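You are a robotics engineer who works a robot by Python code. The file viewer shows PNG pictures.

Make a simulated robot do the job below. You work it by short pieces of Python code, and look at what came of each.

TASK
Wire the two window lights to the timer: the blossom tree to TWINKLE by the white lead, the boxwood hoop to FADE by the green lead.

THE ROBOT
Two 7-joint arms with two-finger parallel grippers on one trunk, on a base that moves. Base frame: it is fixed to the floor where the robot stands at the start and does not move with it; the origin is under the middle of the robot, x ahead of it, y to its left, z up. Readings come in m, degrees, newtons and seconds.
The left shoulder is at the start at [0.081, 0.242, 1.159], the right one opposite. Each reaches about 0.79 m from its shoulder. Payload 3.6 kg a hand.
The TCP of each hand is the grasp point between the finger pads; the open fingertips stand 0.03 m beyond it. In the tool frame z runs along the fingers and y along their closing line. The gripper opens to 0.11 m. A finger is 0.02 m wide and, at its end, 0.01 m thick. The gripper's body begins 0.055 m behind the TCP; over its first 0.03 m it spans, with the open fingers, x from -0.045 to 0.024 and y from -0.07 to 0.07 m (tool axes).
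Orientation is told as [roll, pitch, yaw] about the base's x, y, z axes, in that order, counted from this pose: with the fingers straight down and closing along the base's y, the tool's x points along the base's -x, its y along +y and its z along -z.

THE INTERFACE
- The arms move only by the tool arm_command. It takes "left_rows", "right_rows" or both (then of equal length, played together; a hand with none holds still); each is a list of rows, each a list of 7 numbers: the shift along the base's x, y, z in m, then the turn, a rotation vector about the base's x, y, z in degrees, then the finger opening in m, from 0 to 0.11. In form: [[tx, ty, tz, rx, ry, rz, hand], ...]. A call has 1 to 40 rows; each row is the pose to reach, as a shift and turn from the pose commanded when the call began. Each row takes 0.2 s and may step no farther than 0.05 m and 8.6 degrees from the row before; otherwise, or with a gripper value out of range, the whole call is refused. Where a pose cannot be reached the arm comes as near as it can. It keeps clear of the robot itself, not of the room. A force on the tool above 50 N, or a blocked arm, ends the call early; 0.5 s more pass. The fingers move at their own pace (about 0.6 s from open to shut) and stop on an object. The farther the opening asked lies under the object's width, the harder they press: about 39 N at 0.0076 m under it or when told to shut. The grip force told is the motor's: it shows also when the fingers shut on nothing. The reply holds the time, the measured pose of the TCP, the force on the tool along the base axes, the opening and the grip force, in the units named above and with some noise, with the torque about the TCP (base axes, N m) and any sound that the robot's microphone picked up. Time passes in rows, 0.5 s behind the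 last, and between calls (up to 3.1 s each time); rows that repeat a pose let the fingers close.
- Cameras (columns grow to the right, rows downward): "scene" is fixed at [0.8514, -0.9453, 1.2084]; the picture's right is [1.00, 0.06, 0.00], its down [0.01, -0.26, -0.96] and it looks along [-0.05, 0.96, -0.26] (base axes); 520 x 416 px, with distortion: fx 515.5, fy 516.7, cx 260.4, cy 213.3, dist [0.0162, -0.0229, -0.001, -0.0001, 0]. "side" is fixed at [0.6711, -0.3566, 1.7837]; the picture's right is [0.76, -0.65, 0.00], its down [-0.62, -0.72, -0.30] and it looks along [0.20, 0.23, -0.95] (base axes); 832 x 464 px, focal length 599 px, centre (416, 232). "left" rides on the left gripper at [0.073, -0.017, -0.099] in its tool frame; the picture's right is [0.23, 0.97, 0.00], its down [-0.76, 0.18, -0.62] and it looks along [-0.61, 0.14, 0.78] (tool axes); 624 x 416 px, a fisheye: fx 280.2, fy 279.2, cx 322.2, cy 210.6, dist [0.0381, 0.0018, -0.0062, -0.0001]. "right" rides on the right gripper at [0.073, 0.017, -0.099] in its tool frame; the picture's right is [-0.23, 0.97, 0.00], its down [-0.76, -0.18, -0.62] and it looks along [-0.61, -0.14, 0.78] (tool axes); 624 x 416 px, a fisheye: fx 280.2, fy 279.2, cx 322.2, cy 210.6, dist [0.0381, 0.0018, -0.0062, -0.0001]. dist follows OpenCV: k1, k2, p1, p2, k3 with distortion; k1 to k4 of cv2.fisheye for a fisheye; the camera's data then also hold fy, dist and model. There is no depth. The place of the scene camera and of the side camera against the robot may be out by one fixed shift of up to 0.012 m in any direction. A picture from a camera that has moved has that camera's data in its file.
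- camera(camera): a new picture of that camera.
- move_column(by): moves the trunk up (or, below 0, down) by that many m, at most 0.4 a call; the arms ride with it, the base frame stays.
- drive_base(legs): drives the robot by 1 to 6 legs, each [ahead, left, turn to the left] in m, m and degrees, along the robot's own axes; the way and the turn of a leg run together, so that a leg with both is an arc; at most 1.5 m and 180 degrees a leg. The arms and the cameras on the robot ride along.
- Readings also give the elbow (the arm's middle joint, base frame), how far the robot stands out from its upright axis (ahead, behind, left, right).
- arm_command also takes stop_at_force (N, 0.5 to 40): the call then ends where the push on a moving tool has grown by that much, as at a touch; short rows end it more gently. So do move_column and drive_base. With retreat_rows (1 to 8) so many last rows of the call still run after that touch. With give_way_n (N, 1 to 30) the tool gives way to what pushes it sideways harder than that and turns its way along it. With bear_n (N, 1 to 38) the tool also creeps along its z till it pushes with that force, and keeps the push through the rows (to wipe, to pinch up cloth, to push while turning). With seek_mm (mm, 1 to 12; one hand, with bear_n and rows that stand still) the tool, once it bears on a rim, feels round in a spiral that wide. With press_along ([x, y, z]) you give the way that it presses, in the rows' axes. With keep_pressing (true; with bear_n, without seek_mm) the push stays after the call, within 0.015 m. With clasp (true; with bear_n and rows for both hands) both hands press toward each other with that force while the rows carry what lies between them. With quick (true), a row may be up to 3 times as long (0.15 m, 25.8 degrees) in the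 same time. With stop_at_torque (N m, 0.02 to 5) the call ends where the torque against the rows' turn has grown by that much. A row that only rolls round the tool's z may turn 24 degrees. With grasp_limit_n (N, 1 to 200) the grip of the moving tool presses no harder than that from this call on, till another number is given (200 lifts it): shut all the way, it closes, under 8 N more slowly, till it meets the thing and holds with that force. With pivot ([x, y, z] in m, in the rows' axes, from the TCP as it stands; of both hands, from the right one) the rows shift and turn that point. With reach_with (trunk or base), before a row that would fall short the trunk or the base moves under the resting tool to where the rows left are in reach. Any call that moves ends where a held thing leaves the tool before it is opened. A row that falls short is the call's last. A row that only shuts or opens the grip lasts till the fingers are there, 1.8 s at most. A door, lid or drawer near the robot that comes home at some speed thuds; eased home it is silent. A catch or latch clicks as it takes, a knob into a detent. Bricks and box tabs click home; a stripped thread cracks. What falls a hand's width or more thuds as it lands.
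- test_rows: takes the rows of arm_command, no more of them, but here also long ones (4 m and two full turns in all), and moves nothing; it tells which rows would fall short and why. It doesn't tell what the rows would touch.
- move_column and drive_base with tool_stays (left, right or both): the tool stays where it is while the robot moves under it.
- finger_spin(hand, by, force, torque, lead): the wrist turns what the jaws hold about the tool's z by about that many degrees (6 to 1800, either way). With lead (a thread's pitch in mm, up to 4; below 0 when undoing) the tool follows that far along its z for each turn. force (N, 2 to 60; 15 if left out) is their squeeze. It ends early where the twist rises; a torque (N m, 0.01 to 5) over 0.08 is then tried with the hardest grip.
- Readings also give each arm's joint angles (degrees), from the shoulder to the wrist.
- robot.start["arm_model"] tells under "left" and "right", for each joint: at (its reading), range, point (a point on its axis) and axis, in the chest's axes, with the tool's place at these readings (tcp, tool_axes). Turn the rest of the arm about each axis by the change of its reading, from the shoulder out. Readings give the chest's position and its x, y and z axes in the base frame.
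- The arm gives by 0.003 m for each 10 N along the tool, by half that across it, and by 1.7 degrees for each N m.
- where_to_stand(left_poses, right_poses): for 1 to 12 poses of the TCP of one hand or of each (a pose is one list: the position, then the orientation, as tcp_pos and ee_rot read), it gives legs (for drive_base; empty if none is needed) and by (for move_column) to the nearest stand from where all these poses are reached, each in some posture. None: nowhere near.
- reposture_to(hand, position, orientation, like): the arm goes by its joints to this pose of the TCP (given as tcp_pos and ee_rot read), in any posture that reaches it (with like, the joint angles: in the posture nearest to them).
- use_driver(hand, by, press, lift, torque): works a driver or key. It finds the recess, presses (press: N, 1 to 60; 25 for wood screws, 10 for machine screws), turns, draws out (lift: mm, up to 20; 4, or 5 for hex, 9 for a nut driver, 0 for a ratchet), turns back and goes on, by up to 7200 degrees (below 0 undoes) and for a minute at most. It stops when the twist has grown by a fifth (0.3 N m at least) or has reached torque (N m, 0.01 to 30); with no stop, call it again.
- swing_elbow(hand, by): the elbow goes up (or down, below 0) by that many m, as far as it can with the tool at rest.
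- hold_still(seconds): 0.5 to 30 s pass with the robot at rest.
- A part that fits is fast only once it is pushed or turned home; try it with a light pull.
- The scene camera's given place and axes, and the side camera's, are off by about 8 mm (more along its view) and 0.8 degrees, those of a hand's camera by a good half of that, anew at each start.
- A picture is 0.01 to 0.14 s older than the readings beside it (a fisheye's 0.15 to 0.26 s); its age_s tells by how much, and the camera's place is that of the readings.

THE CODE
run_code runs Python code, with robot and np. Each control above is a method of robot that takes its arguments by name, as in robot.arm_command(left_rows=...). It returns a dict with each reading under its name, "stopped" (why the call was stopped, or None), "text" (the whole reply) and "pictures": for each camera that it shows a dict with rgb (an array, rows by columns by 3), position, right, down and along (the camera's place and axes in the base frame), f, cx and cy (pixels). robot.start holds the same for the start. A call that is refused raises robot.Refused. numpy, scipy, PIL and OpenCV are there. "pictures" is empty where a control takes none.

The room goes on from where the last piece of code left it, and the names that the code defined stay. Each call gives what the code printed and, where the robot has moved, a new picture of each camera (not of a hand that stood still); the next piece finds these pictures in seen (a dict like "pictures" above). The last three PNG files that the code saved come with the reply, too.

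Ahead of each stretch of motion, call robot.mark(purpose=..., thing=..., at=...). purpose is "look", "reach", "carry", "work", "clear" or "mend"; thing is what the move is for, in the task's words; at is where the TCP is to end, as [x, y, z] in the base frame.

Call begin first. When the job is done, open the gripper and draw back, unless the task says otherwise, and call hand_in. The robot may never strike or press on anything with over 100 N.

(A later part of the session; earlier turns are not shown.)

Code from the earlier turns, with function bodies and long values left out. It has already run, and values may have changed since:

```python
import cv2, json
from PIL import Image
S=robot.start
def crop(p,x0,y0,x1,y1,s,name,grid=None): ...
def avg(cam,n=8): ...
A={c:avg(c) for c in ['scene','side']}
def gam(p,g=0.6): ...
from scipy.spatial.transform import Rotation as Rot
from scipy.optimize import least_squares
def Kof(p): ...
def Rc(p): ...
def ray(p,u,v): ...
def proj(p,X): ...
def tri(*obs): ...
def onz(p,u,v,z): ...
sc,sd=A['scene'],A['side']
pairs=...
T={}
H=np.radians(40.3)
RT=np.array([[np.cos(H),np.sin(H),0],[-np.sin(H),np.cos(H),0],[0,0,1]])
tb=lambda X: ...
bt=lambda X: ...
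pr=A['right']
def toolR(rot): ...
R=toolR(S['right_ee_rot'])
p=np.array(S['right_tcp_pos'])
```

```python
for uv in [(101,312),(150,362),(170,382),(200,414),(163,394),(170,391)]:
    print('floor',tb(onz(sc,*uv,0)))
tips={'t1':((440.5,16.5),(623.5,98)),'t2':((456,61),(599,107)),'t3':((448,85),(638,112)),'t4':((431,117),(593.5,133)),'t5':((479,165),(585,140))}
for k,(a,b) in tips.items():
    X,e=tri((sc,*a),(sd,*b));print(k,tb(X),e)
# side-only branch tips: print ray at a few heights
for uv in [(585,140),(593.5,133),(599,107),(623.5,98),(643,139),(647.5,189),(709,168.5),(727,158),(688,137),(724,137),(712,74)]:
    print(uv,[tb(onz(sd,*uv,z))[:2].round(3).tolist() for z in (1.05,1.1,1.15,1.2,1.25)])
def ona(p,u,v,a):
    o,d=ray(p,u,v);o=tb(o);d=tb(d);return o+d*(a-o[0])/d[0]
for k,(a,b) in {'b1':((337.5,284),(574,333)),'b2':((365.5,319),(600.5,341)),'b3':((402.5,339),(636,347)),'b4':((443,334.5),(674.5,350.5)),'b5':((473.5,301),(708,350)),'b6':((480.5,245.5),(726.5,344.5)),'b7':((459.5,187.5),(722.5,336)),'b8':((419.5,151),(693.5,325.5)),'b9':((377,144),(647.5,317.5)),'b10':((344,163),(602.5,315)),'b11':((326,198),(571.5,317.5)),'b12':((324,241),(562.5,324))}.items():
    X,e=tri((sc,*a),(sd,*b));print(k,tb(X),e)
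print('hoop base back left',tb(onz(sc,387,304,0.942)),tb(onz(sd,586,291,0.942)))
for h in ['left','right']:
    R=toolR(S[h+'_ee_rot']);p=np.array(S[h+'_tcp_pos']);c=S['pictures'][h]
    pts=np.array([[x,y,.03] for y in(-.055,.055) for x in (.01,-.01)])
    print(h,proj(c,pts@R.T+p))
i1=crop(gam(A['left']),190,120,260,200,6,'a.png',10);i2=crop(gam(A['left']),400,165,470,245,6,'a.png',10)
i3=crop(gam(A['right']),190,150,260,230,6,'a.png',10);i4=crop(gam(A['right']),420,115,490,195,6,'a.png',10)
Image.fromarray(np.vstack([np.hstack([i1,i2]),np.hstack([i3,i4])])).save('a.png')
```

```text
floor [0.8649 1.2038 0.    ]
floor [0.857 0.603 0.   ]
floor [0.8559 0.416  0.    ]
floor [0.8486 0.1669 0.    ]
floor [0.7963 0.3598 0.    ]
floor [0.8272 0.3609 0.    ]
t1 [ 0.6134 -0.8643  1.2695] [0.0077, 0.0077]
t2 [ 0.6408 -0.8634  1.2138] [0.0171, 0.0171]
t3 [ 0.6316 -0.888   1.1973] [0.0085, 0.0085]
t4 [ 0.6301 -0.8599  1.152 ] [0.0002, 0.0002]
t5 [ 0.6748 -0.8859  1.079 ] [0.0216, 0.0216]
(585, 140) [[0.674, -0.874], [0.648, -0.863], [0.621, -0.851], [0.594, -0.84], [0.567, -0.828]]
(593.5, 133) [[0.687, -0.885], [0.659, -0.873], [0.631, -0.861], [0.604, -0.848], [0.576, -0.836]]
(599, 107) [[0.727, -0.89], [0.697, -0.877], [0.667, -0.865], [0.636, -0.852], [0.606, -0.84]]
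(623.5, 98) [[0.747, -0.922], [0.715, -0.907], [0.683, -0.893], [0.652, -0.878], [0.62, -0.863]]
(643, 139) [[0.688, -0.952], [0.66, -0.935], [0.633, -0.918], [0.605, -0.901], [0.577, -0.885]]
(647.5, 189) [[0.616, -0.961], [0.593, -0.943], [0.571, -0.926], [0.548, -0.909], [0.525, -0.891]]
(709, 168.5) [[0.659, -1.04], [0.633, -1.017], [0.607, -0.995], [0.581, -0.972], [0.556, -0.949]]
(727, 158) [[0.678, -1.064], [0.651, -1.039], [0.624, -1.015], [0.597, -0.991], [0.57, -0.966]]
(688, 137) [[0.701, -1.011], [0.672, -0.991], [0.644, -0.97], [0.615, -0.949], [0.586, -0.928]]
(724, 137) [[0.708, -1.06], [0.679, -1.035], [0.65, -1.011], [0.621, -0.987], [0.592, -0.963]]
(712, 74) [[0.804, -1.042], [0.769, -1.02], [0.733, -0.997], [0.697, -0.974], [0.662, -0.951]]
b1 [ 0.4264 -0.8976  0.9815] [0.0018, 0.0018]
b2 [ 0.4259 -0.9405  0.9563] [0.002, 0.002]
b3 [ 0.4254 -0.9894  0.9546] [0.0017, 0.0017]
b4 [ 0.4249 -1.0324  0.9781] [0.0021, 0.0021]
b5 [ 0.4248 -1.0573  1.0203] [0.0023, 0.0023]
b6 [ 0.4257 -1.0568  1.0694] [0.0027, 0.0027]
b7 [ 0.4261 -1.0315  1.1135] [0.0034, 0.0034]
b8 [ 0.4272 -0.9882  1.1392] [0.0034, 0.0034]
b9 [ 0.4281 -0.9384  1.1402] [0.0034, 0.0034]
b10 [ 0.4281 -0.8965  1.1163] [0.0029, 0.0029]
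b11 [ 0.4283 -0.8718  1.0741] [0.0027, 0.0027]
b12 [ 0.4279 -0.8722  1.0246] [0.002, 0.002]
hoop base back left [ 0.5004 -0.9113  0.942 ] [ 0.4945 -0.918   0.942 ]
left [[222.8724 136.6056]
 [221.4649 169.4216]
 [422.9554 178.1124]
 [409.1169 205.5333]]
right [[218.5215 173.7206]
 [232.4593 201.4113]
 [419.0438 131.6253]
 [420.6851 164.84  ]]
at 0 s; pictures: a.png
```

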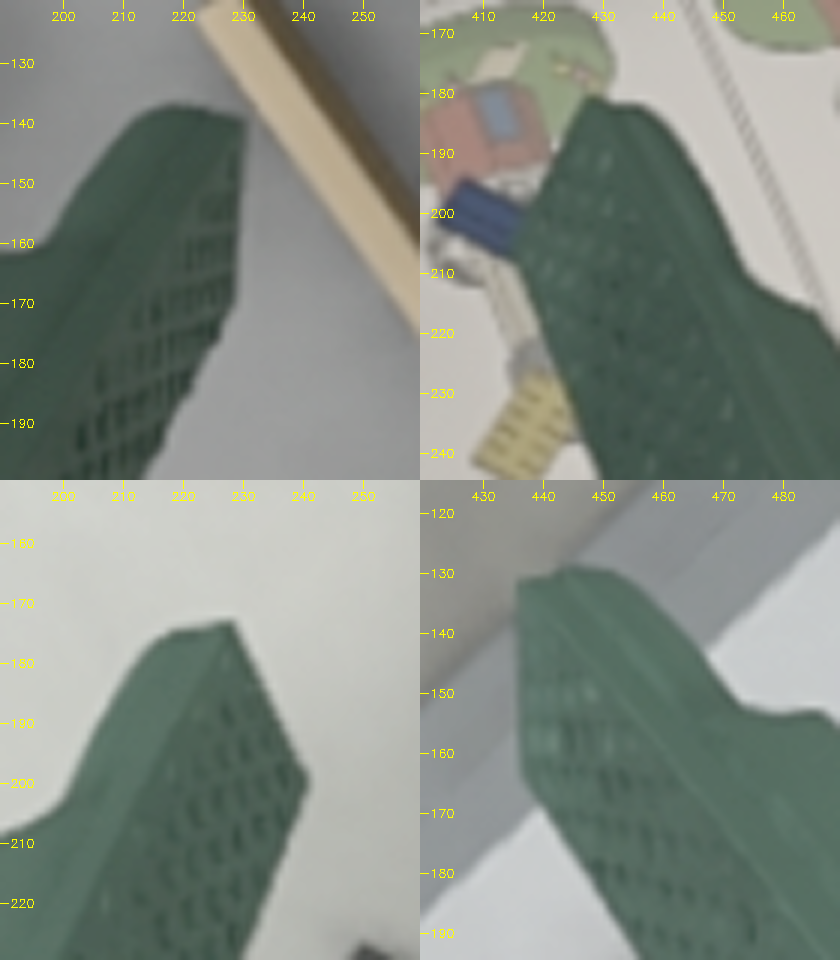

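```python
def Rtool(head,pitch=0,roll=0):
    """tool axes in the base; plug points along table heading 'head' (0 = into the table, -90 = to the right);
    pitch>0: hand leans back from the plug's tip; roll>0: hand leans to the plug's right"""
    return RT.T@Rot.from_euler('z',head,degrees=True).as_matrix()@Rot.from_euler('x',roll,degrees=True).as_matrix()@Rot.from_euler('y',-pitch,degrees=True).as_matrix()@np.diag([-1,1,-1.])
def rpy(R): return Rot.from_matrix(R@np.diag([-1,1,-1.])).as_euler('xyz',degrees=True)
def pose(pt,R,zoff=0.025): return list(np.round(bt(pt)-R[:,2]*zoff,4))+list(np.round(rpy(R),1))
PS={'wusb':((0.738,-0.768,0.889),Rtool(-85,5,12)),'flip':((0.49,-0.78,0.889),Rtool(0,5,-45)),'tw':((0.53,-0.677,0.915),Rtool(0,5,0)),
'wbar':((0.697,-0.77,0.887),Rtool(-85,5,-5)),'tree':((0.56,-0.938,0.916),Rtool(0,5,-45)),'gusb':((0.408,-0.795,0.889),Rtool(-90,5,0)),'fade':((0.53,-0.735,0.915),Rtool(0,5,0)),
'gbar':((0.368,-0.795,0.887),Rtool(-90,15,0)),'hoop':((0.365,-0.964,0.915),Rtool(0,15,0))}
for k,(p,R) in PS.items():
    q=pose(p,R);print(k,q,'wrist',tb(np.array(q[:3])-0.19*R[:,2]))
for ks in [list(PS),['wusb','flip','tw','wbar','tree'],['gusb','fade','gbar','hoop'],['wusb']]:
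    r=robot.where_to_stand(left_poses=[[float(x) for x in pose(*PS[k])] for k in ks]);print(ks,r['text'])
```

```text
wusb [np.float64(1.0544), np.float64(-0.1105), np.float64(0.9134), np.float64(12.0), np.float64(-4.9), np.float64(-45.7)] wrist [ 0.692  -0.7532  1.0985]
flip [np.float64(0.8652), np.float64(-0.2659), np.float64(0.9066), np.float64(-45.1), np.float64(-3.5), np.float64(43.8)] wrist [ 0.4713 -0.6286  1.0404]
tw [np.float64(0.8404), np.float64(-0.1749), np.float64(0.9399), np.float64(0.0), np.float64(-5.0), np.float64(40.3)] wrist [ 0.5113 -0.677   1.1292]
wbar [np.float64(1.0296), np.float64(-0.1334), np.float64(0.9118), np.float64(-5.0), np.float64(-5.0), np.float64(-44.3)] wrist [ 0.714  -0.7497  1.1004]
tree [np.float64(1.0207), np.float64(-0.3412), np.float64(0.9336), np.float64(-45.1), np.float64(-3.5), np.float64(43.8)] wrist [ 0.5412 -0.7866  1.0674]
gusb [np.float64(0.824), np.float64(-0.3408), np.float64(0.9139), np.float64(0.0), np.float64(-5.0), np.float64(-49.7)] wrist [ 0.408  -0.7763  1.1032]
fade [np.float64(0.8779), np.float64(-0.2192), np.float64(0.9399), np.float64(0.0), np.float64(-5.0), np.float64(40.3)] wrist [ 0.5112 -0.735   1.1292]
gbar [np.float64(0.7907), np.float64(-0.3634), np.float64(0.9111), np.float64(0.0), np.float64(-15.0), np.float64(-49.7)] wrist [ 0.368  -0.7394  1.0946]
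hoop [np.float64(0.8969), np.float64(-0.5033), np.float64(0.9391), np.float64(-0.0), np.float64(-15.0), np.float64(40.3)] wrist [ 0.3093 -0.964   1.1226]
['wusb', 'flip', 'tw', 'wbar', 'tree', 'gusb', 'fade', 'gbar', 'hoop'] legs: [[0.525, -0.45, 0.0]]
by: 0.1
['wusb', 'flip', 'tw', 'wbar', 'tree'] legs: [[0.45, -0.225, 0.0], [0.0, 0.0, -15.0]]
by: 0.0
['gusb', 'fade', 'gbar', 'hoop'] legs: [[0.45, -0.45, 0.0]]
by: 0.0
['wusb'] legs: [[0.525, -0.3, 0.0]]
by: 0.0
at 0 s; pictures: scene, side
```

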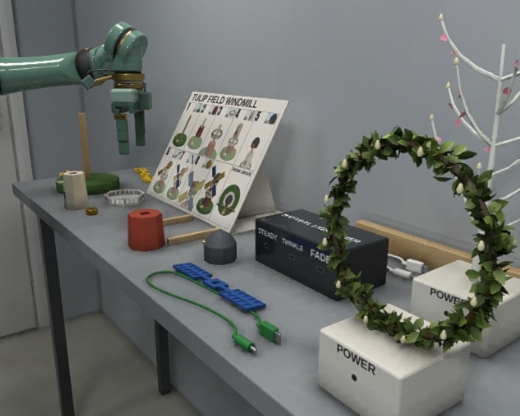

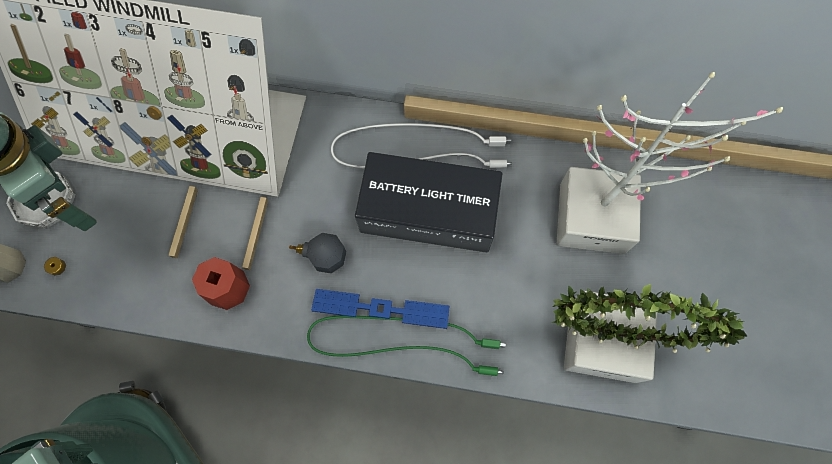

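```python
AM=S['arm_model']
def fk(h,q):
    m=AM[h];Tm=np.eye(4);pts=[]
    for i in range(7):
        ax=np.array(m['axis'][i]);ax=ax/np.linalg.norm(ax);p=np.array(m['point'][i])
        pts.append((Tm@np.r_[p,1])[:3])
        Ri=Rot.from_rotvec(ax*np.radians(q[i]-m['at'][i])).as_matrix();Ti=np.eye(4);Ti[:3,:3]=Ri;Ti[:3,3]=p-Ri@p
        Tm=Tm@Ti
    return (Tm@np.r_[m['tcp'],1])[:3],Tm[:3,:3]@np.array(m['tool_axes']).T,np.array(pts)
def ik(h,p,R,q0,w=0.0005):
    lo,hi=np.array(AM[h]['range']).T;q0=np.clip(q0,lo+1,hi-1)
    def f(q):
        a,b,_=fk(h,q);return np.r_[(a-p)*100,Rot.from_matrix(b@R.T).as_rotvec()*20,w*(q-q0),0.02*((q-(lo+hi)/2)/((hi-lo)/2))**7]
    r=least_squares(f,q0,bounds=(lo,hi));return r.x,np.linalg.norm(r.fun[:6])
Rch=np.array(S['chest axes']).T;pch=np.array(S['chest position'])
def evalstand(a0,l0,th,dz=0,keys=PS,h='left'):
    Rb=Rot.from_euler('z',th,degrees=True).as_matrix();pb=bt([a0,l0,dz]);q=np.array(S[h+'_joint angles'],float)
    for k in keys:
        pt,R=PS[k];p=bt(pt)-0.025*R[:,2]
        pc=Rch.T@(Rb.T@(p-pb)-pch);q,e=ik(h,pc,Rch.T@Rb.T@R,q)
        el=tb(Rb@(Rch@fk(h,q)[2][3]+pch)+pb)
        print('  ',k,q.round(0),round(e,2),'elbow',el.round(2))
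def test_stand(a0,l0,th,keys,dz=0):
    Rb=Rot.from_euler('z',th,degrees=True).as_matrix();pb=bt([a0,l0,dz])
    p0=np.array(S['left_tcp_pos']);R0=toolR(S['left_ee_rot']);rows=[]
    for k in keys:
        pt,R=PS[k];p=bt(pt)-0.025*R[:,2]
        rows.append([float(x) for x in np.r_[Rb.T@(p-pb)-p0,Rot.from_matrix(Rb.T@R@R0.T).as_rotvec(degrees=True),0.03]])
    return robot.test_rows(left_rows=rows)['text']
for st in [(0.09,-0.72,40),(0.08,-0.70,20),(0.06,-0.70,10),(0.04,-0.70,0)]:
    print(st);evalstand(*st);print(test_stand(*st,list(PS)))
print(tb(onz(sd,165,420,0.25)),onz(sd,165,420,0.25),onz(sd,130,385,0.1))
```

```text
(0.09, -0.72, 40)
   wusb [ 93. -11. -90.  34. 105. -88. -13.] 0.0 elbow [ 0.47 -0.57  1.12]
   flip [ 59.  28. -68. 119.  80. -71. 101.] 0.0 elbow [ 0.4  -0.36  0.98]
   tw [  96.   22.  -91.  110.  115. -107.  122.] 0.0 elbow [ 0.47 -0.39  1.14]
   wbar [  92.  -21.  -75.   11.  111. -105.  -20.] 0.39 elbow [ 0.45 -0.62  1.13]
   tree [ 61.  -6. -59.  83.  78. -81.  94.] 0.0 elbow [ 0.42 -0.54  0.98]
   gusb [  82.    2.  -86.  112.  112. -116.   57.] 0.0 elbow [ 0.47 -0.5   1.06]
   fade [  97.   11.  -93.  101.  116. -106.  124.] 0.0 elbow [ 0.48 -0.45  1.14]
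   gbar [  81.    7.  -89.  124.   99. -104.   58.] 0.0 elbow [ 0.47 -0.47  1.06]
   hoop [  87.  -23.  -90.   94.  101. -113.  152.] 5.16 elbow [ 0.44 -0.63  1.09]
left hand would fall short: row 4, 9 (row 4: joint 2 at its end (1 is at the shoulder); short by 0.005 m and 2.0 degrees; no clear posture reaches the last pose from here; it does with the base -0.071 m ahead and -0.071 to the left; it does with the tool turned by [-29.0, 0.0, -8.0] degrees about the base axes; with reach_with the robot looks for a place from which the rows are in reach)
(0.08, -0.7, 20)
   wusb [ 89.  25. -82.  72.  99. -97.  11.] 0.0 elbow [ 0.55 -0.5   1.11]
   flip [ 45.  49. -55. 134.  71. -70. 113.] 0.0 elbow [ 0.45 -0.35  0.98]
   tw [  88.   47.  -82.  126.  117. -116.  138.] 0.0 elbow [ 0.53 -0.39  1.11]
   wbar [  80.   21.  -64.   65.  112. -119.   14.] 0.0 elbow [ 0.54 -0.52  1.07]
   tree [ 50.  10. -42. 102.  72. -93. 105.] 0.0 elbow [ 0.45 -0.55  0.93]
   gusb [  74.   20.  -78.  126.  114. -127.   75.] 0.0 elbow [ 0.53 -0.52  1.03]
   fade [  90.   35.  -84.  118.  117. -116.  141.] 0.0 elbow [ 0.55 -0.45  1.11]
   gbar [  73.   23.  -82.  137.   99. -115.   76.] 0.0 elbow [ 0.52 -0.51  1.03]
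   hoop [ 103.  -19.  -99.   89.  116. -109.  164.] 0.0 elbow [ 0.46 -0.72  1.17]
left hand would fall short: row 9 (row 9: the arm would meet the robot's body; short by 0.123 m and 62.0 degrees; the last pose is in reach with the trunk moved by 0.1 m; with reach_with the robot looks for a place from which the rows are in reach)
(0.06, -0.7, 10)
   wusb [ 87.  42. -80.  80. 100. -97.  13.] 0.0 elbow [ 0.56 -0.5   1.11]
   flip [ 46.  68. -60. 139.  64. -54. 117.] 0.0 elbow [ 0.48 -0.34  1.05]
   tw [  85.   63.  -79.  132.  116. -114.  136.] 0.0 elbow [ 0.53 -0.39  1.12]
   wbar [  76.   37.  -60.   74.  115. -119.   17.] 0.0 elbow [ 0.55 -0.51  1.07]
   tree [ 46.  23. -36. 109.  75. -91. 108.] 0.0 elbow [ 0.47 -0.54  0.94]
   gusb [  70.   33.  -72.  133.  115. -128.   78.] 0.0 elbow [ 0.54 -0.53  1.03]
   fade [  84.   50.  -78.  125.  118. -119.  143.] 0.0 elbow [ 0.55 -0.45  1.1 ]
   gbar [  68.   36.  -76.  143.   99. -117.   79.] 0.0 elbow [ 0.53 -0.51  1.02]
   hoop [ 106.   -6. -101.   98.  117. -107.  169.] 0.0 elbow [ 0.48 -0.74  1.18]
left hand would fall short: row 9 (row 9: the arm would meet the other arm; short by 0.02 m and 10.0 degrees; the last pose is in reach with the trunk moved by -0.1 m; with reach_with the robot looks for a place from which the rows are in reach)
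(0.04, -0.7, 0)
   wusb [ 86.  58. -81.  87. 101. -94.  13.] 0.0 elbow [ 0.56 -0.5   1.12]
   flip [ 67.  87. -87. 142.  51. -36. 125.] 0.0 elbow [ 0.49 -0.36  1.14]
   tw [  90.   81.  -86.  137.  113. -106.  130.] 0.0 elbow [ 0.51 -0.39  1.15]
   wbar [  79.   56.  -68.   81.  119. -108.   13.] 0.0 elbow [ 0.56 -0.51  1.1 ]
   tree [ 49.  47. -43. 116.  77. -73. 114.] 0.0 elbow [ 0.52 -0.51  1.  ]
   gusb [  69.   49.  -71.  140.  112. -120.   76.] 0.0 elbow [ 0.55 -0.53  1.05]
   fade [  80.   67.  -73.  131.  117. -116.  141.] 0.0 elbow [ 0.54 -0.45  1.12]
   gbar [  35.   32.  -39.  144.  128. -164.   97.] 2.2 elbow [ 0.46 -0.54  0.92]
   hoop [  22.  -23.  -37.  115.   40. -164.  131.] 5.41 elbow [ 0.23 -0.73  0.89]
left hand would fall short: row 8, 9 (row 8: joint 4 at its end (1 is at the shoulder); short by 0.084 m and 44.0 degrees; another posture of the arm reaches the last pose; with reach_with the robot looks for a place from which the rows are in reach)
[ 0.1874 -0.1003  0.25  ] [0.2078 0.0447 0.25  ] [0.1406 0.2227 0.1   ]
at 0 s; pictures: scene, side
```

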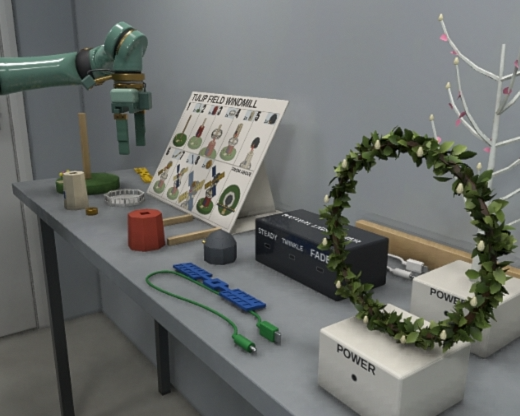

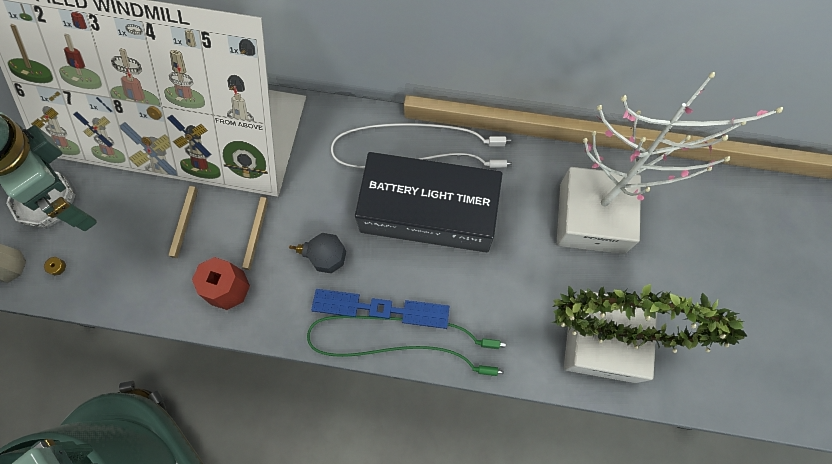

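```python
robot.mark(purpose='reach',thing='white lead',at=[0.5024,0.1913,1.1635])
r=robot.move_column(by=0.12);print(r['text'])
```

```text
time: 2.1
left_tcp_pos: [0.5029, 0.1899, 1.1626]
left_ee_rot: [0.1, -0.2, 0.1]
left_wrist_force: [-0.4, -1.2, -0.2]
left_moment: [0.0, 0.0, 0.01]
left_grip_width: 0.11
left_gripper_force: 0.1
left_joint angles: [110.9, 36.5, -100.2, 91.1, 137.8, -108.7, 88.3]
left_elbow: [0.3064, 0.4022, 1.3506]
right_tcp_pos: [0.3648, -0.1923, 1.2051]
right_ee_rot: [0.1, 0.2, -0.1]
right_wrist_force: [-0.9, 0.3, 0.7]
right_moment: [-0.04, 0.02, -0.01]
right_grip_width: 0.11
right_gripper_force: 0.2
right_joint angles: [115.1, 49.2, -90.1, 122.1, -109.9, 118.1, -145.8]
right_elbow: [0.2602, -0.4624, 1.3577]
trunk travel left (down, up): [-0.395, 0.368]
robot x, y, heading: [0.0001, -0.0047, 0.1]
stands out: [0.556, 0.27, 0.475, 0.521]
chest position: [0.0284, 0.0003, 1.2792]
chest axes: [[0.9969, 0.0, -0.0784], [0.0, 1.0, 0.0], [0.0784, 0.0, 0.9969]]
at 2 s; pictures: scene, right, left, side
```

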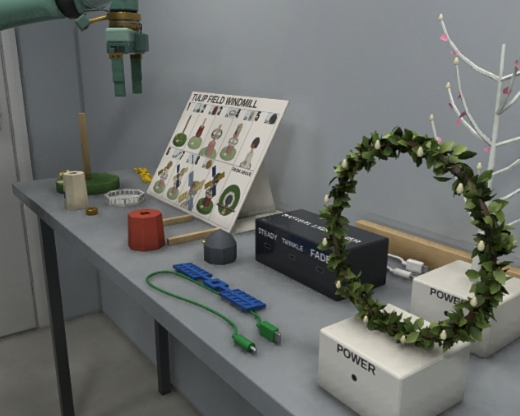

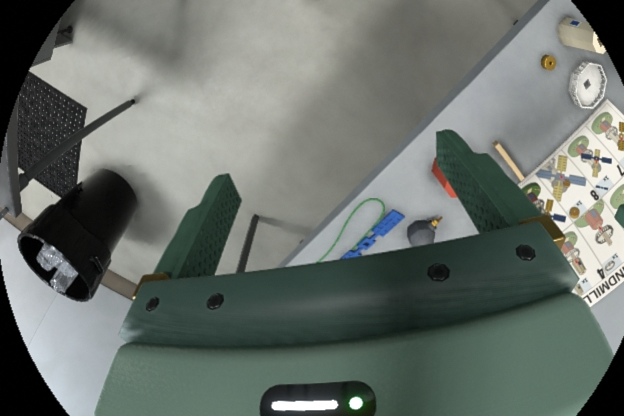

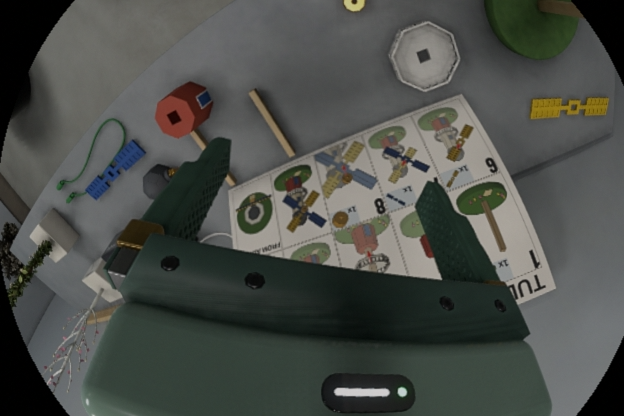

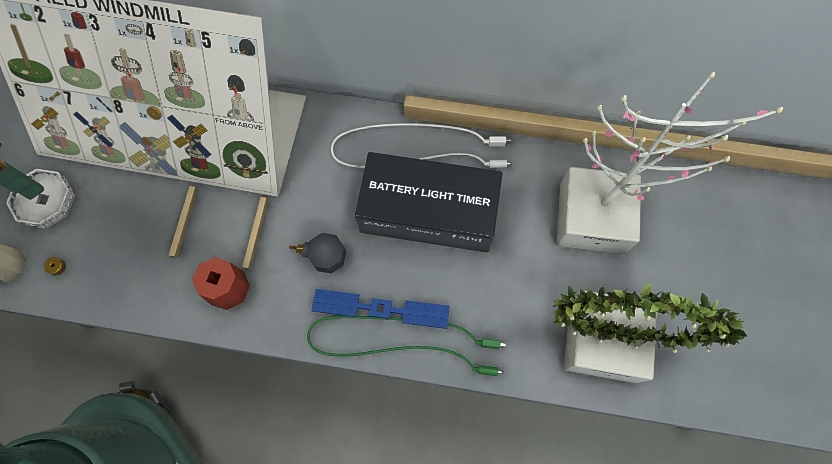

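```python
S1=r; V1={k:dict(v) for k,v in seen.items()}
Rch=np.array(r['chest axes']).T;pch=np.array(r['chest position'])
def evalstand(a0,l0,th,keys,h='left',st=S1):
    Rb=Rot.from_euler('z',th,degrees=True).as_matrix();pb=bt([a0,l0,0]);q=np.array(st[h+'_joint angles'],float)
    for k in keys:
        pt,R=PS[k];p=bt(pt)-0.025*R[:,2]
        pc=Rch.T@(Rb.T@(p-pb)-pch);q,e=ik(h,pc,Rch.T@Rb.T@R,q)
        el=tb(Rb@(Rch@fk(h,q)[2][3]+pch)+pb)
        print('  ',k,q.round(0),round(e,2),'elbow',el.round(2))
def test_stand(a0,l0,th,keys,h='left',st=S1):
    Rb=Rot.from_euler('z',th,degrees=True).as_matrix();pb=bt([a0,l0,0])
    p0=np.array(st[h+'_tcp_pos']);R0=toolR(st[h+'_ee_rot']);rows=[]
    for k in keys:
        pt,R=PS[k];p=bt(pt)-0.025*R[:,2]
        rows.append([float(x) for x in np.r_[Rb.T@(p-pb)-p0,Rot.from_matrix(Rb.T@R@R0.T).as_rotvec(degrees=True),0.03]])
    return robot.test_rows(**{h+'_rows':rows})['text']
LK=['wusb','flip','tw','wbar','tree','gusb','fade'];RK=['gbar','hoop']
for st in [(0.09,-0.73,20),(0.08,-0.72,15),(0.07,-0.72,10)]:
    print(st);evalstand(*st,LK);print(test_stand(*st,LK));evalstand(*st,RK,'right');print(test_stand(*st,RK,'right'))
    Rb=Rot.from_euler('z',st[2],degrees=True).as_matrix();pb=bt([st[0],st[1],0]);print('base',pb)
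    for h in ['left','right']: print(h,tb(Rb@np.array(S1[h+'_tcp_pos'])+pb),tb(Rb@np.array(S1[h+'_elbow'])+pb))
for a,b in [((192,92),None),((289,100),(262,17)),((230,232),(277,195))]:
    if b: print('card',tb(tri((sc,*a),(sd,*b))[0]))
```

```text
(0.09, -0.73, 20)
   wusb [  82.   20. -103.   56.   99.  -69.   -5.] 0.0 elbow [ 0.52 -0.54  1.2 ]
   flip [ 32.  50. -64. 117.  61. -46.  93.] 0.0 elbow [ 0.4  -0.35  1.09]
   tw [  63.   48.  -82.  117.   92. -104.  122.] 0.0 elbow [ 0.48 -0.39  1.16]
   wbar [ 68.  16. -67.  47.  99. -98.  -8.] 0.0 elbow [ 0.5  -0.56  1.15]
   tree [ 33.  10. -40.  89.  65. -75.  82.] 0.0 elbow [ 0.39 -0.54  1.02]
   gusb [  46.   25.  -74.  117.   88. -120.   52.] 0.0 elbow [ 0.45 -0.49  1.06]
   fade [  55.   35.  -70.  110.   94. -118.  127.] 0.0 elbow [ 0.48 -0.45  1.11]
every row is in reach
   gbar [  73.   -5. -106.   99. -154.  117.  -40.] 0.0 elbow [ 0.34 -1.02  1.16]
   hoop [  98.   32. -130.  131. -152.   71. -106.] 0.0 elbow [ 0.26 -1.21  1.28]
every row is in reach
base [ 0.5408 -0.4985  0.    ]
left [ 0.6275 -0.7264  1.1626] [ 0.5169 -0.4591  1.3506]
right [ 0.3654 -1.0369  1.2051] [ 0.1736 -1.254   1.3577]
(0.08, -0.72, 15)
   wusb [  82.   27. -103.   59.   98.  -69.   -3.] 0.0 elbow [ 0.53 -0.54  1.21]
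   flip [ 29.  54. -60. 119.  58. -44.  96.] 0.0 elbow [ 0.42 -0.35  1.1 ]
   tw [  59.   52.  -77.  119.   92. -105.  123.] 0.0 elbow [ 0.49 -0.39  1.16]
   wbar [ 66.  22. -64.  51.  98. -99.  -6.] 0.0 elbow [ 0.51 -0.55  1.15]
   tree [ 31.  13. -35.  91.  64. -75.  83.] 0.0 elbow [ 0.39 -0.54  1.01]
   gusb [  43.   28.  -70.  118.   87. -121.   54.] 0.0 elbow [ 0.45 -0.49  1.06]
   fade [  51.   39.  -65.  112.   94. -120.  129.] 0.0 elbow [ 0.48 -0.45  1.11]
every row is in reach
   gbar [  73.   -8. -107.   94. -153.  115.  -46.] 0.0 elbow [ 0.3  -1.01  1.16]
   hoop [  97.   28. -126.  125. -146.   68. -114.] 0.0 elbow [ 0.22 -1.2   1.27]
every row is in reach
base [ 0.5267 -0.4974  0.    ]
left [ 0.6158 -0.7632  1.1626] [ 0.5289 -0.4873  1.3506]
right [ 0.3276 -1.0498  1.2051] [ 0.1176 -1.2492  1.3577]
(0.07, -0.72, 10)
   wusb [  82.   35. -103.   64.   97.  -68.   -1.] 0.0 elbow [ 0.54 -0.53  1.21]
   flip [ 25.  60. -58. 121.  54. -39. 100.] 0.0 elbow [ 0.43 -0.35  1.12]
   tw [  54.   59.  -72.  121.   91. -103.  123.] 0.0 elbow [ 0.49 -0.39  1.16]
   wbar [  62.   30.  -60.   57.   98. -101.   -3.] 0.0 elbow [ 0.51 -0.54  1.14]
   tree [ 28.  17. -30.  95.  64. -76.  84.] 0.0 elbow [ 0.4  -0.54  1.01]
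   gusb [  39.   32.  -64.  121.   87. -122.   55.] 0.0 elbow [ 0.45 -0.49  1.06]
   fade [  46.   44.  -59.  115.   94. -120.  129.] 0.0 elbow [ 0.48 -0.45  1.11]
every row is in reach
   gbar [  73.  -13. -107.   88. -152.  114.  -51.] 0.0 elbow [ 0.28 -1.01  1.16]
   hoop [  95.   23. -122.  119. -142.   68. -121.] 0.0 elbow [ 0.2  -1.19  1.27]
every row is in reach
base [ 0.5191 -0.5038  0.    ]
left [ 0.6    -0.8098  1.1626] [ 0.5375 -0.5273  1.3506]
right [ 0.2879 -1.0701  1.2051] [ 0.0614 -1.2505  1.3577]
card [ 0.7306 -0.444   1.1525]
card [ 0.5874 -0.4371  0.897 ]
at 2 s; pictures: scene, side
```

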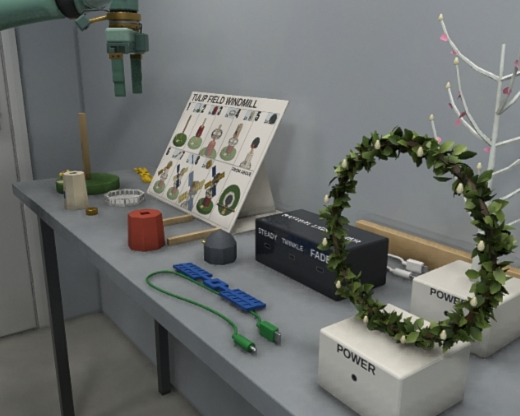

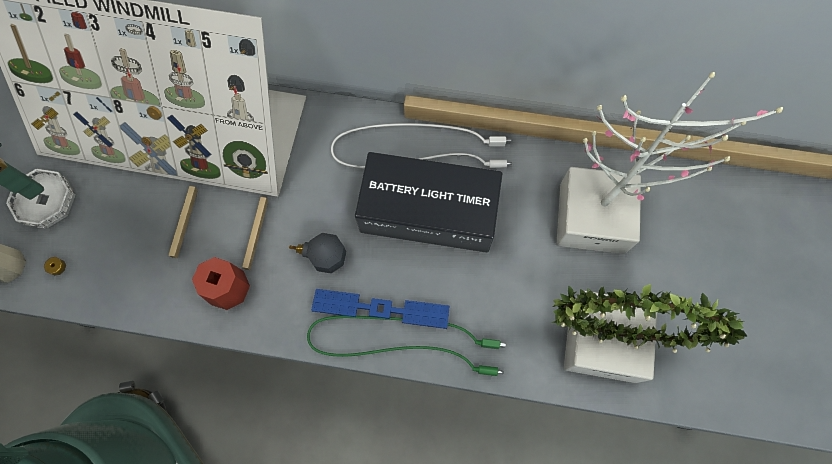

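```python
D=bt([0.09,-0.715,0])[:2];th=np.radians(20)
M=np.array([[np.sin(th),-(1-np.cos(th))],[1-np.cos(th),np.sin(th)]])/th
leg=np.linalg.solve(M,D);print(leg)
robot.mark(purpose='reach',thing='white lead',at=[float(x) for x in bt([0.6275,-0.711,1.1626])])
r=robot.drive_base(legs=[[float(leg[0]),float(leg[1]),20.]]);print(r['text'])
print(tb(r['left_tcp_pos']),tb(r['right_tcp_pos']))
```

```text
[ 0.4407 -0.5748]
time: 8.1
left_tcp_pos: [0.9375, -0.1329, 1.1635]
left_ee_rot: [0.1, -0.1, 18.8]
left_wrist_force: [-0.2, 0.7, 0.1]
left_moment: [0.0, 0.01, 0.01]
left_grip_width: 0.11
left_gripper_force: 0.1
left_joint angles: [110.9, 36.4, -100.2, 90.9, 138.0, -108.9, 88.3]
left_elbow: [0.6828, 0.0046, 1.3482]
right_tcp_pos: [0.931, -0.5415, 1.2069]
right_ee_rot: [0.1, 0.1, 18.7]
right_wrist_force: [-0.2, -0.6, 0.4]
right_moment: [-0.02, 0.0, 0.0]
right_grip_width: 0.11
right_gripper_force: 0.2
right_joint angles: [115.1, 49.2, -90.1, 122.2, -109.9, 118.1, -145.8]
right_elbow: [0.9189, -0.8252, 1.3582]
trunk travel left (down, up): [-0.393, 0.37]
robot x, y, heading: [0.5224, -0.4737, 18.6]
stands out: [0.556, 0.299, 0.475, 0.52]
chest position: [0.5505, -0.4668, 1.2799]
chest axes: [[0.9436, 0.3219, -0.0778], [-0.3229, 0.9464, -0.0005], [0.0734, 0.0256, 0.997]]
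[ 0.629  -0.7077  1.1635] [ 0.3598 -1.0151  1.2069]
at 8 s; pictures: scene, right, left, side
```

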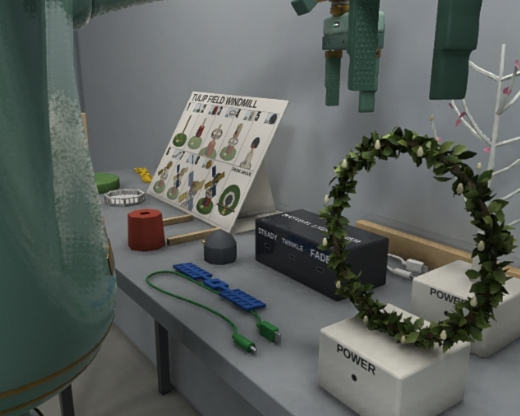

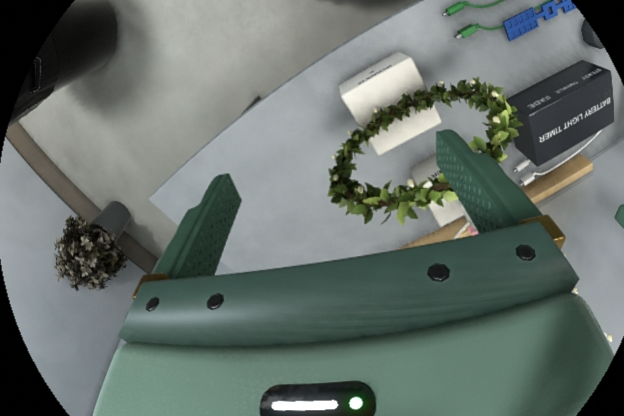

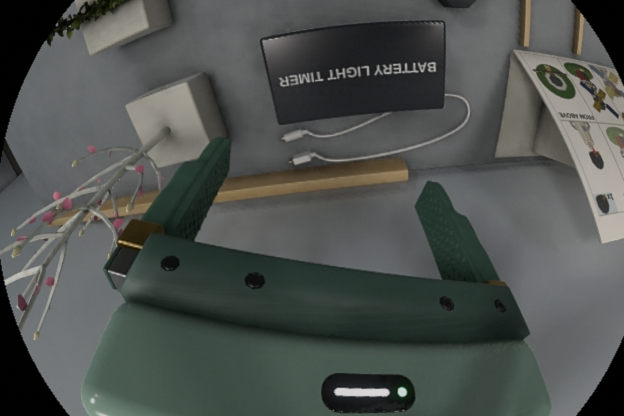

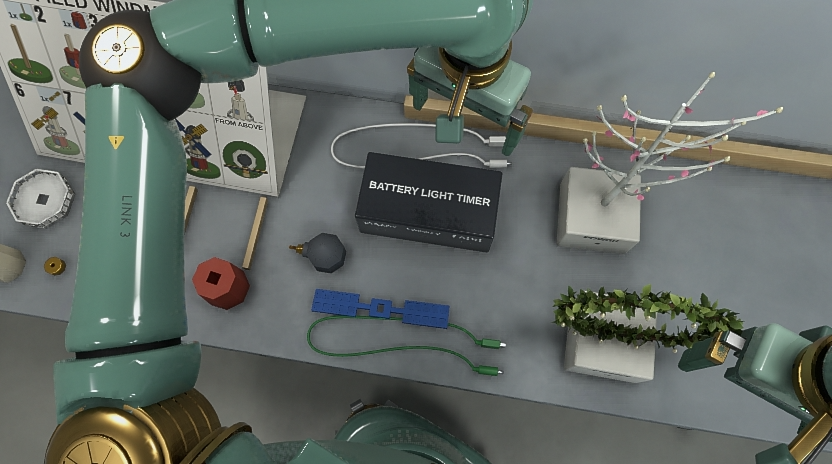

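```python
def still(n=4):
    """averaged readings and pictures while the robot stands"""
    out={}
    for c in ['scene','side','left','right']: out[c]=avg(c,n)
    return out
S2=r;V2=still()
print(robot.camera(camera='left').keys())
for h in ['left','right']: print(V2[h]['position'],seen[h]['position'],S2['pictures'])
crop(gam(V2['left'],0.7),250,5,480,205,5,'a.png',10)
crop(gam(V2['right'],0.8),430,0,624,200,6,'b.png',10)
crop(gam(V2['left'],0.7),60,0,260,200,5,'c.png',10)
```

```text
dict_keys(['stopped', 'text', 'taken', 'pictures'])
[ 0.8741 -0.1743  1.2621] [ 0.8741 -0.1743  1.2621] {}
[ 0.8581 -0.547   1.3062] [ 0.8581 -0.547   1.3062] {}
at 8 s; pictures: a.png, b.png, c.png
```

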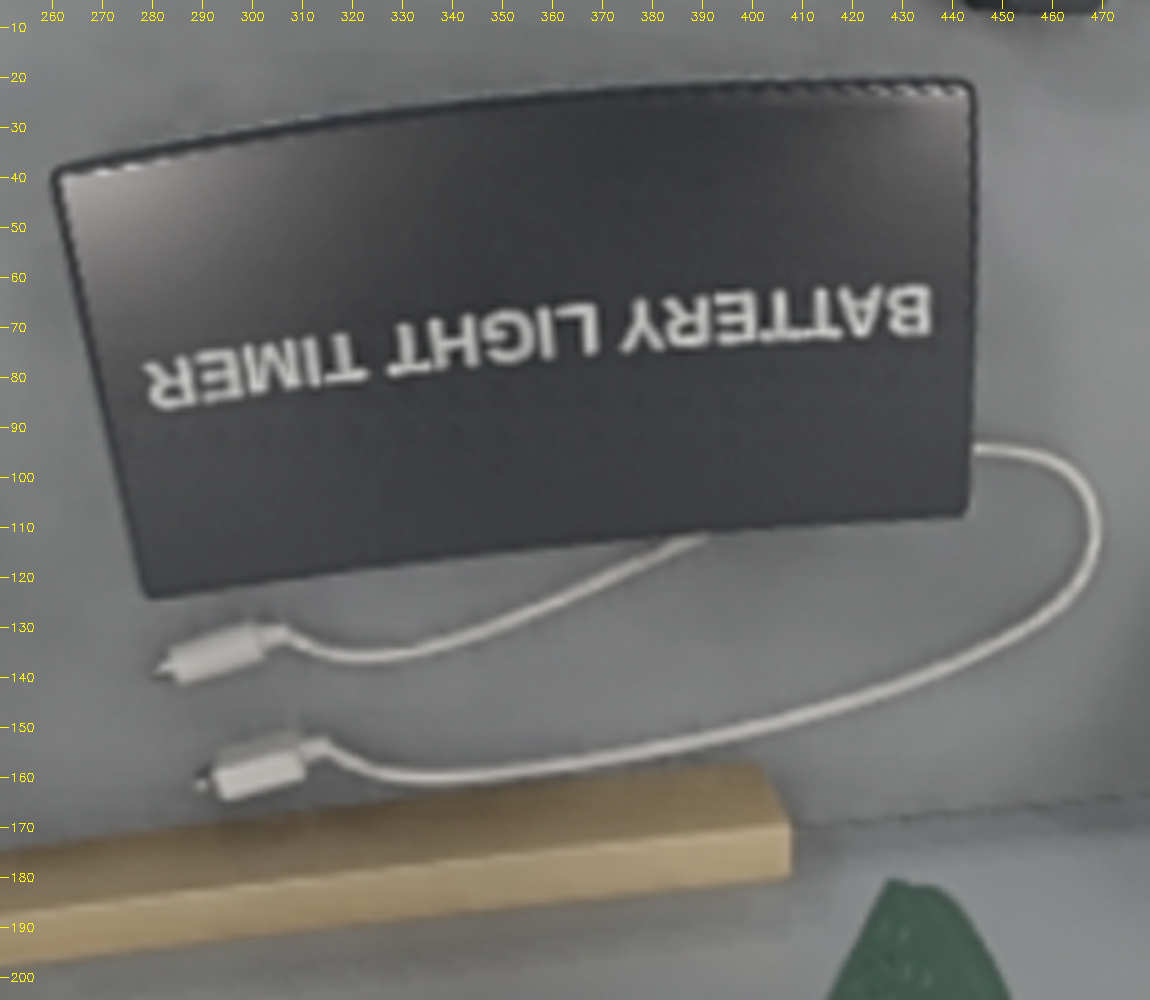

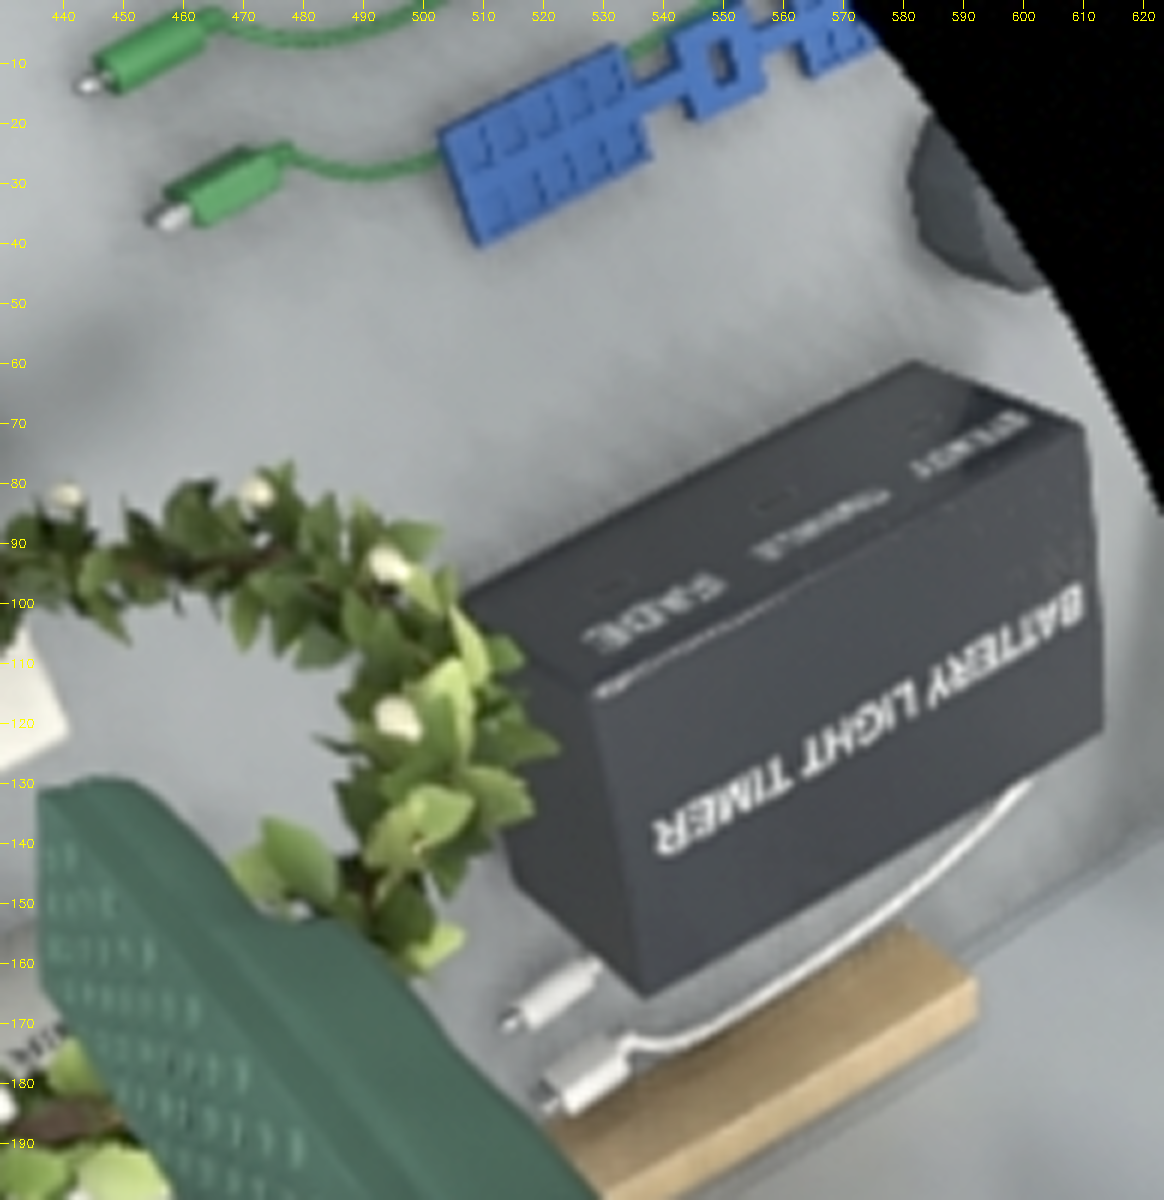

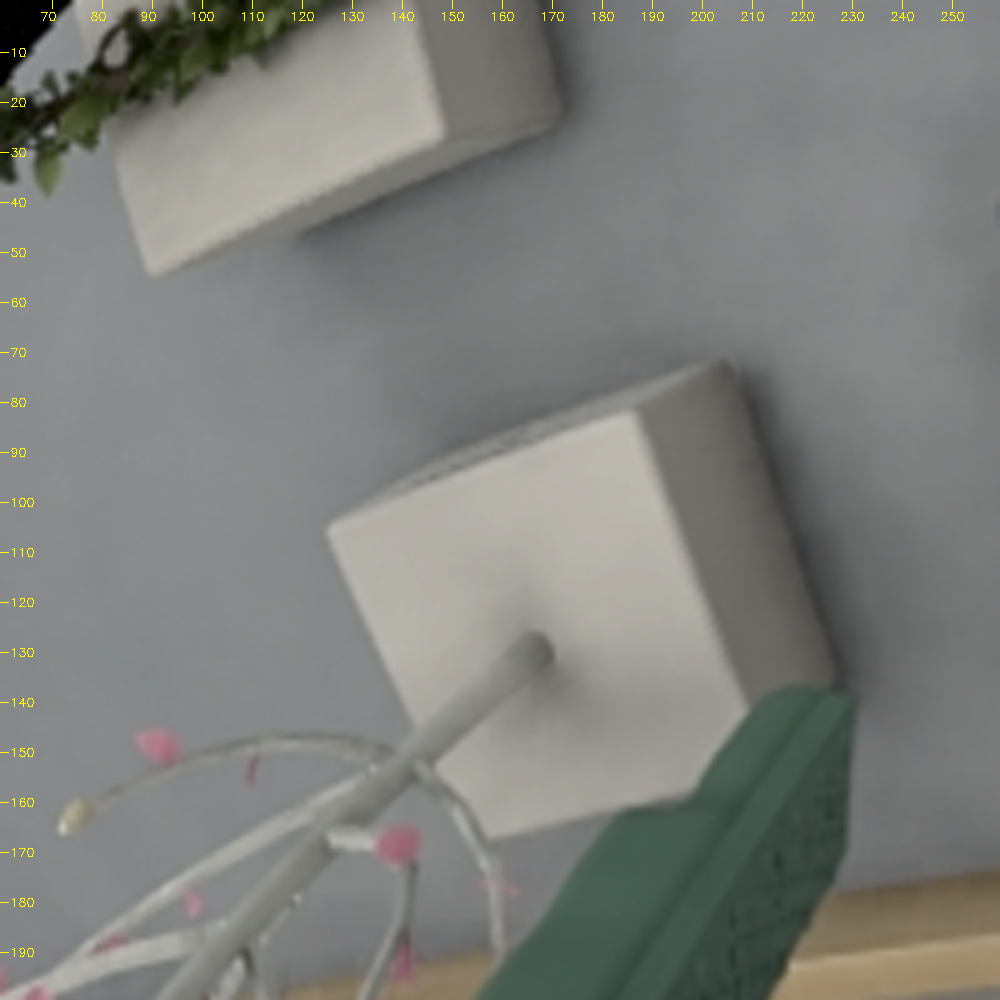

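```python
crop(V2['scene'],280,0,490,125,6,'a.png',10)
i1=crop(V2['side'],395,40,545,170,6,'b.png',10)
crop(gam(V2['right'],1.0),325,35,475,235,6,'c.png',10)
```

```text
at 8 s; pictures: a.png, b.png, c.png
```

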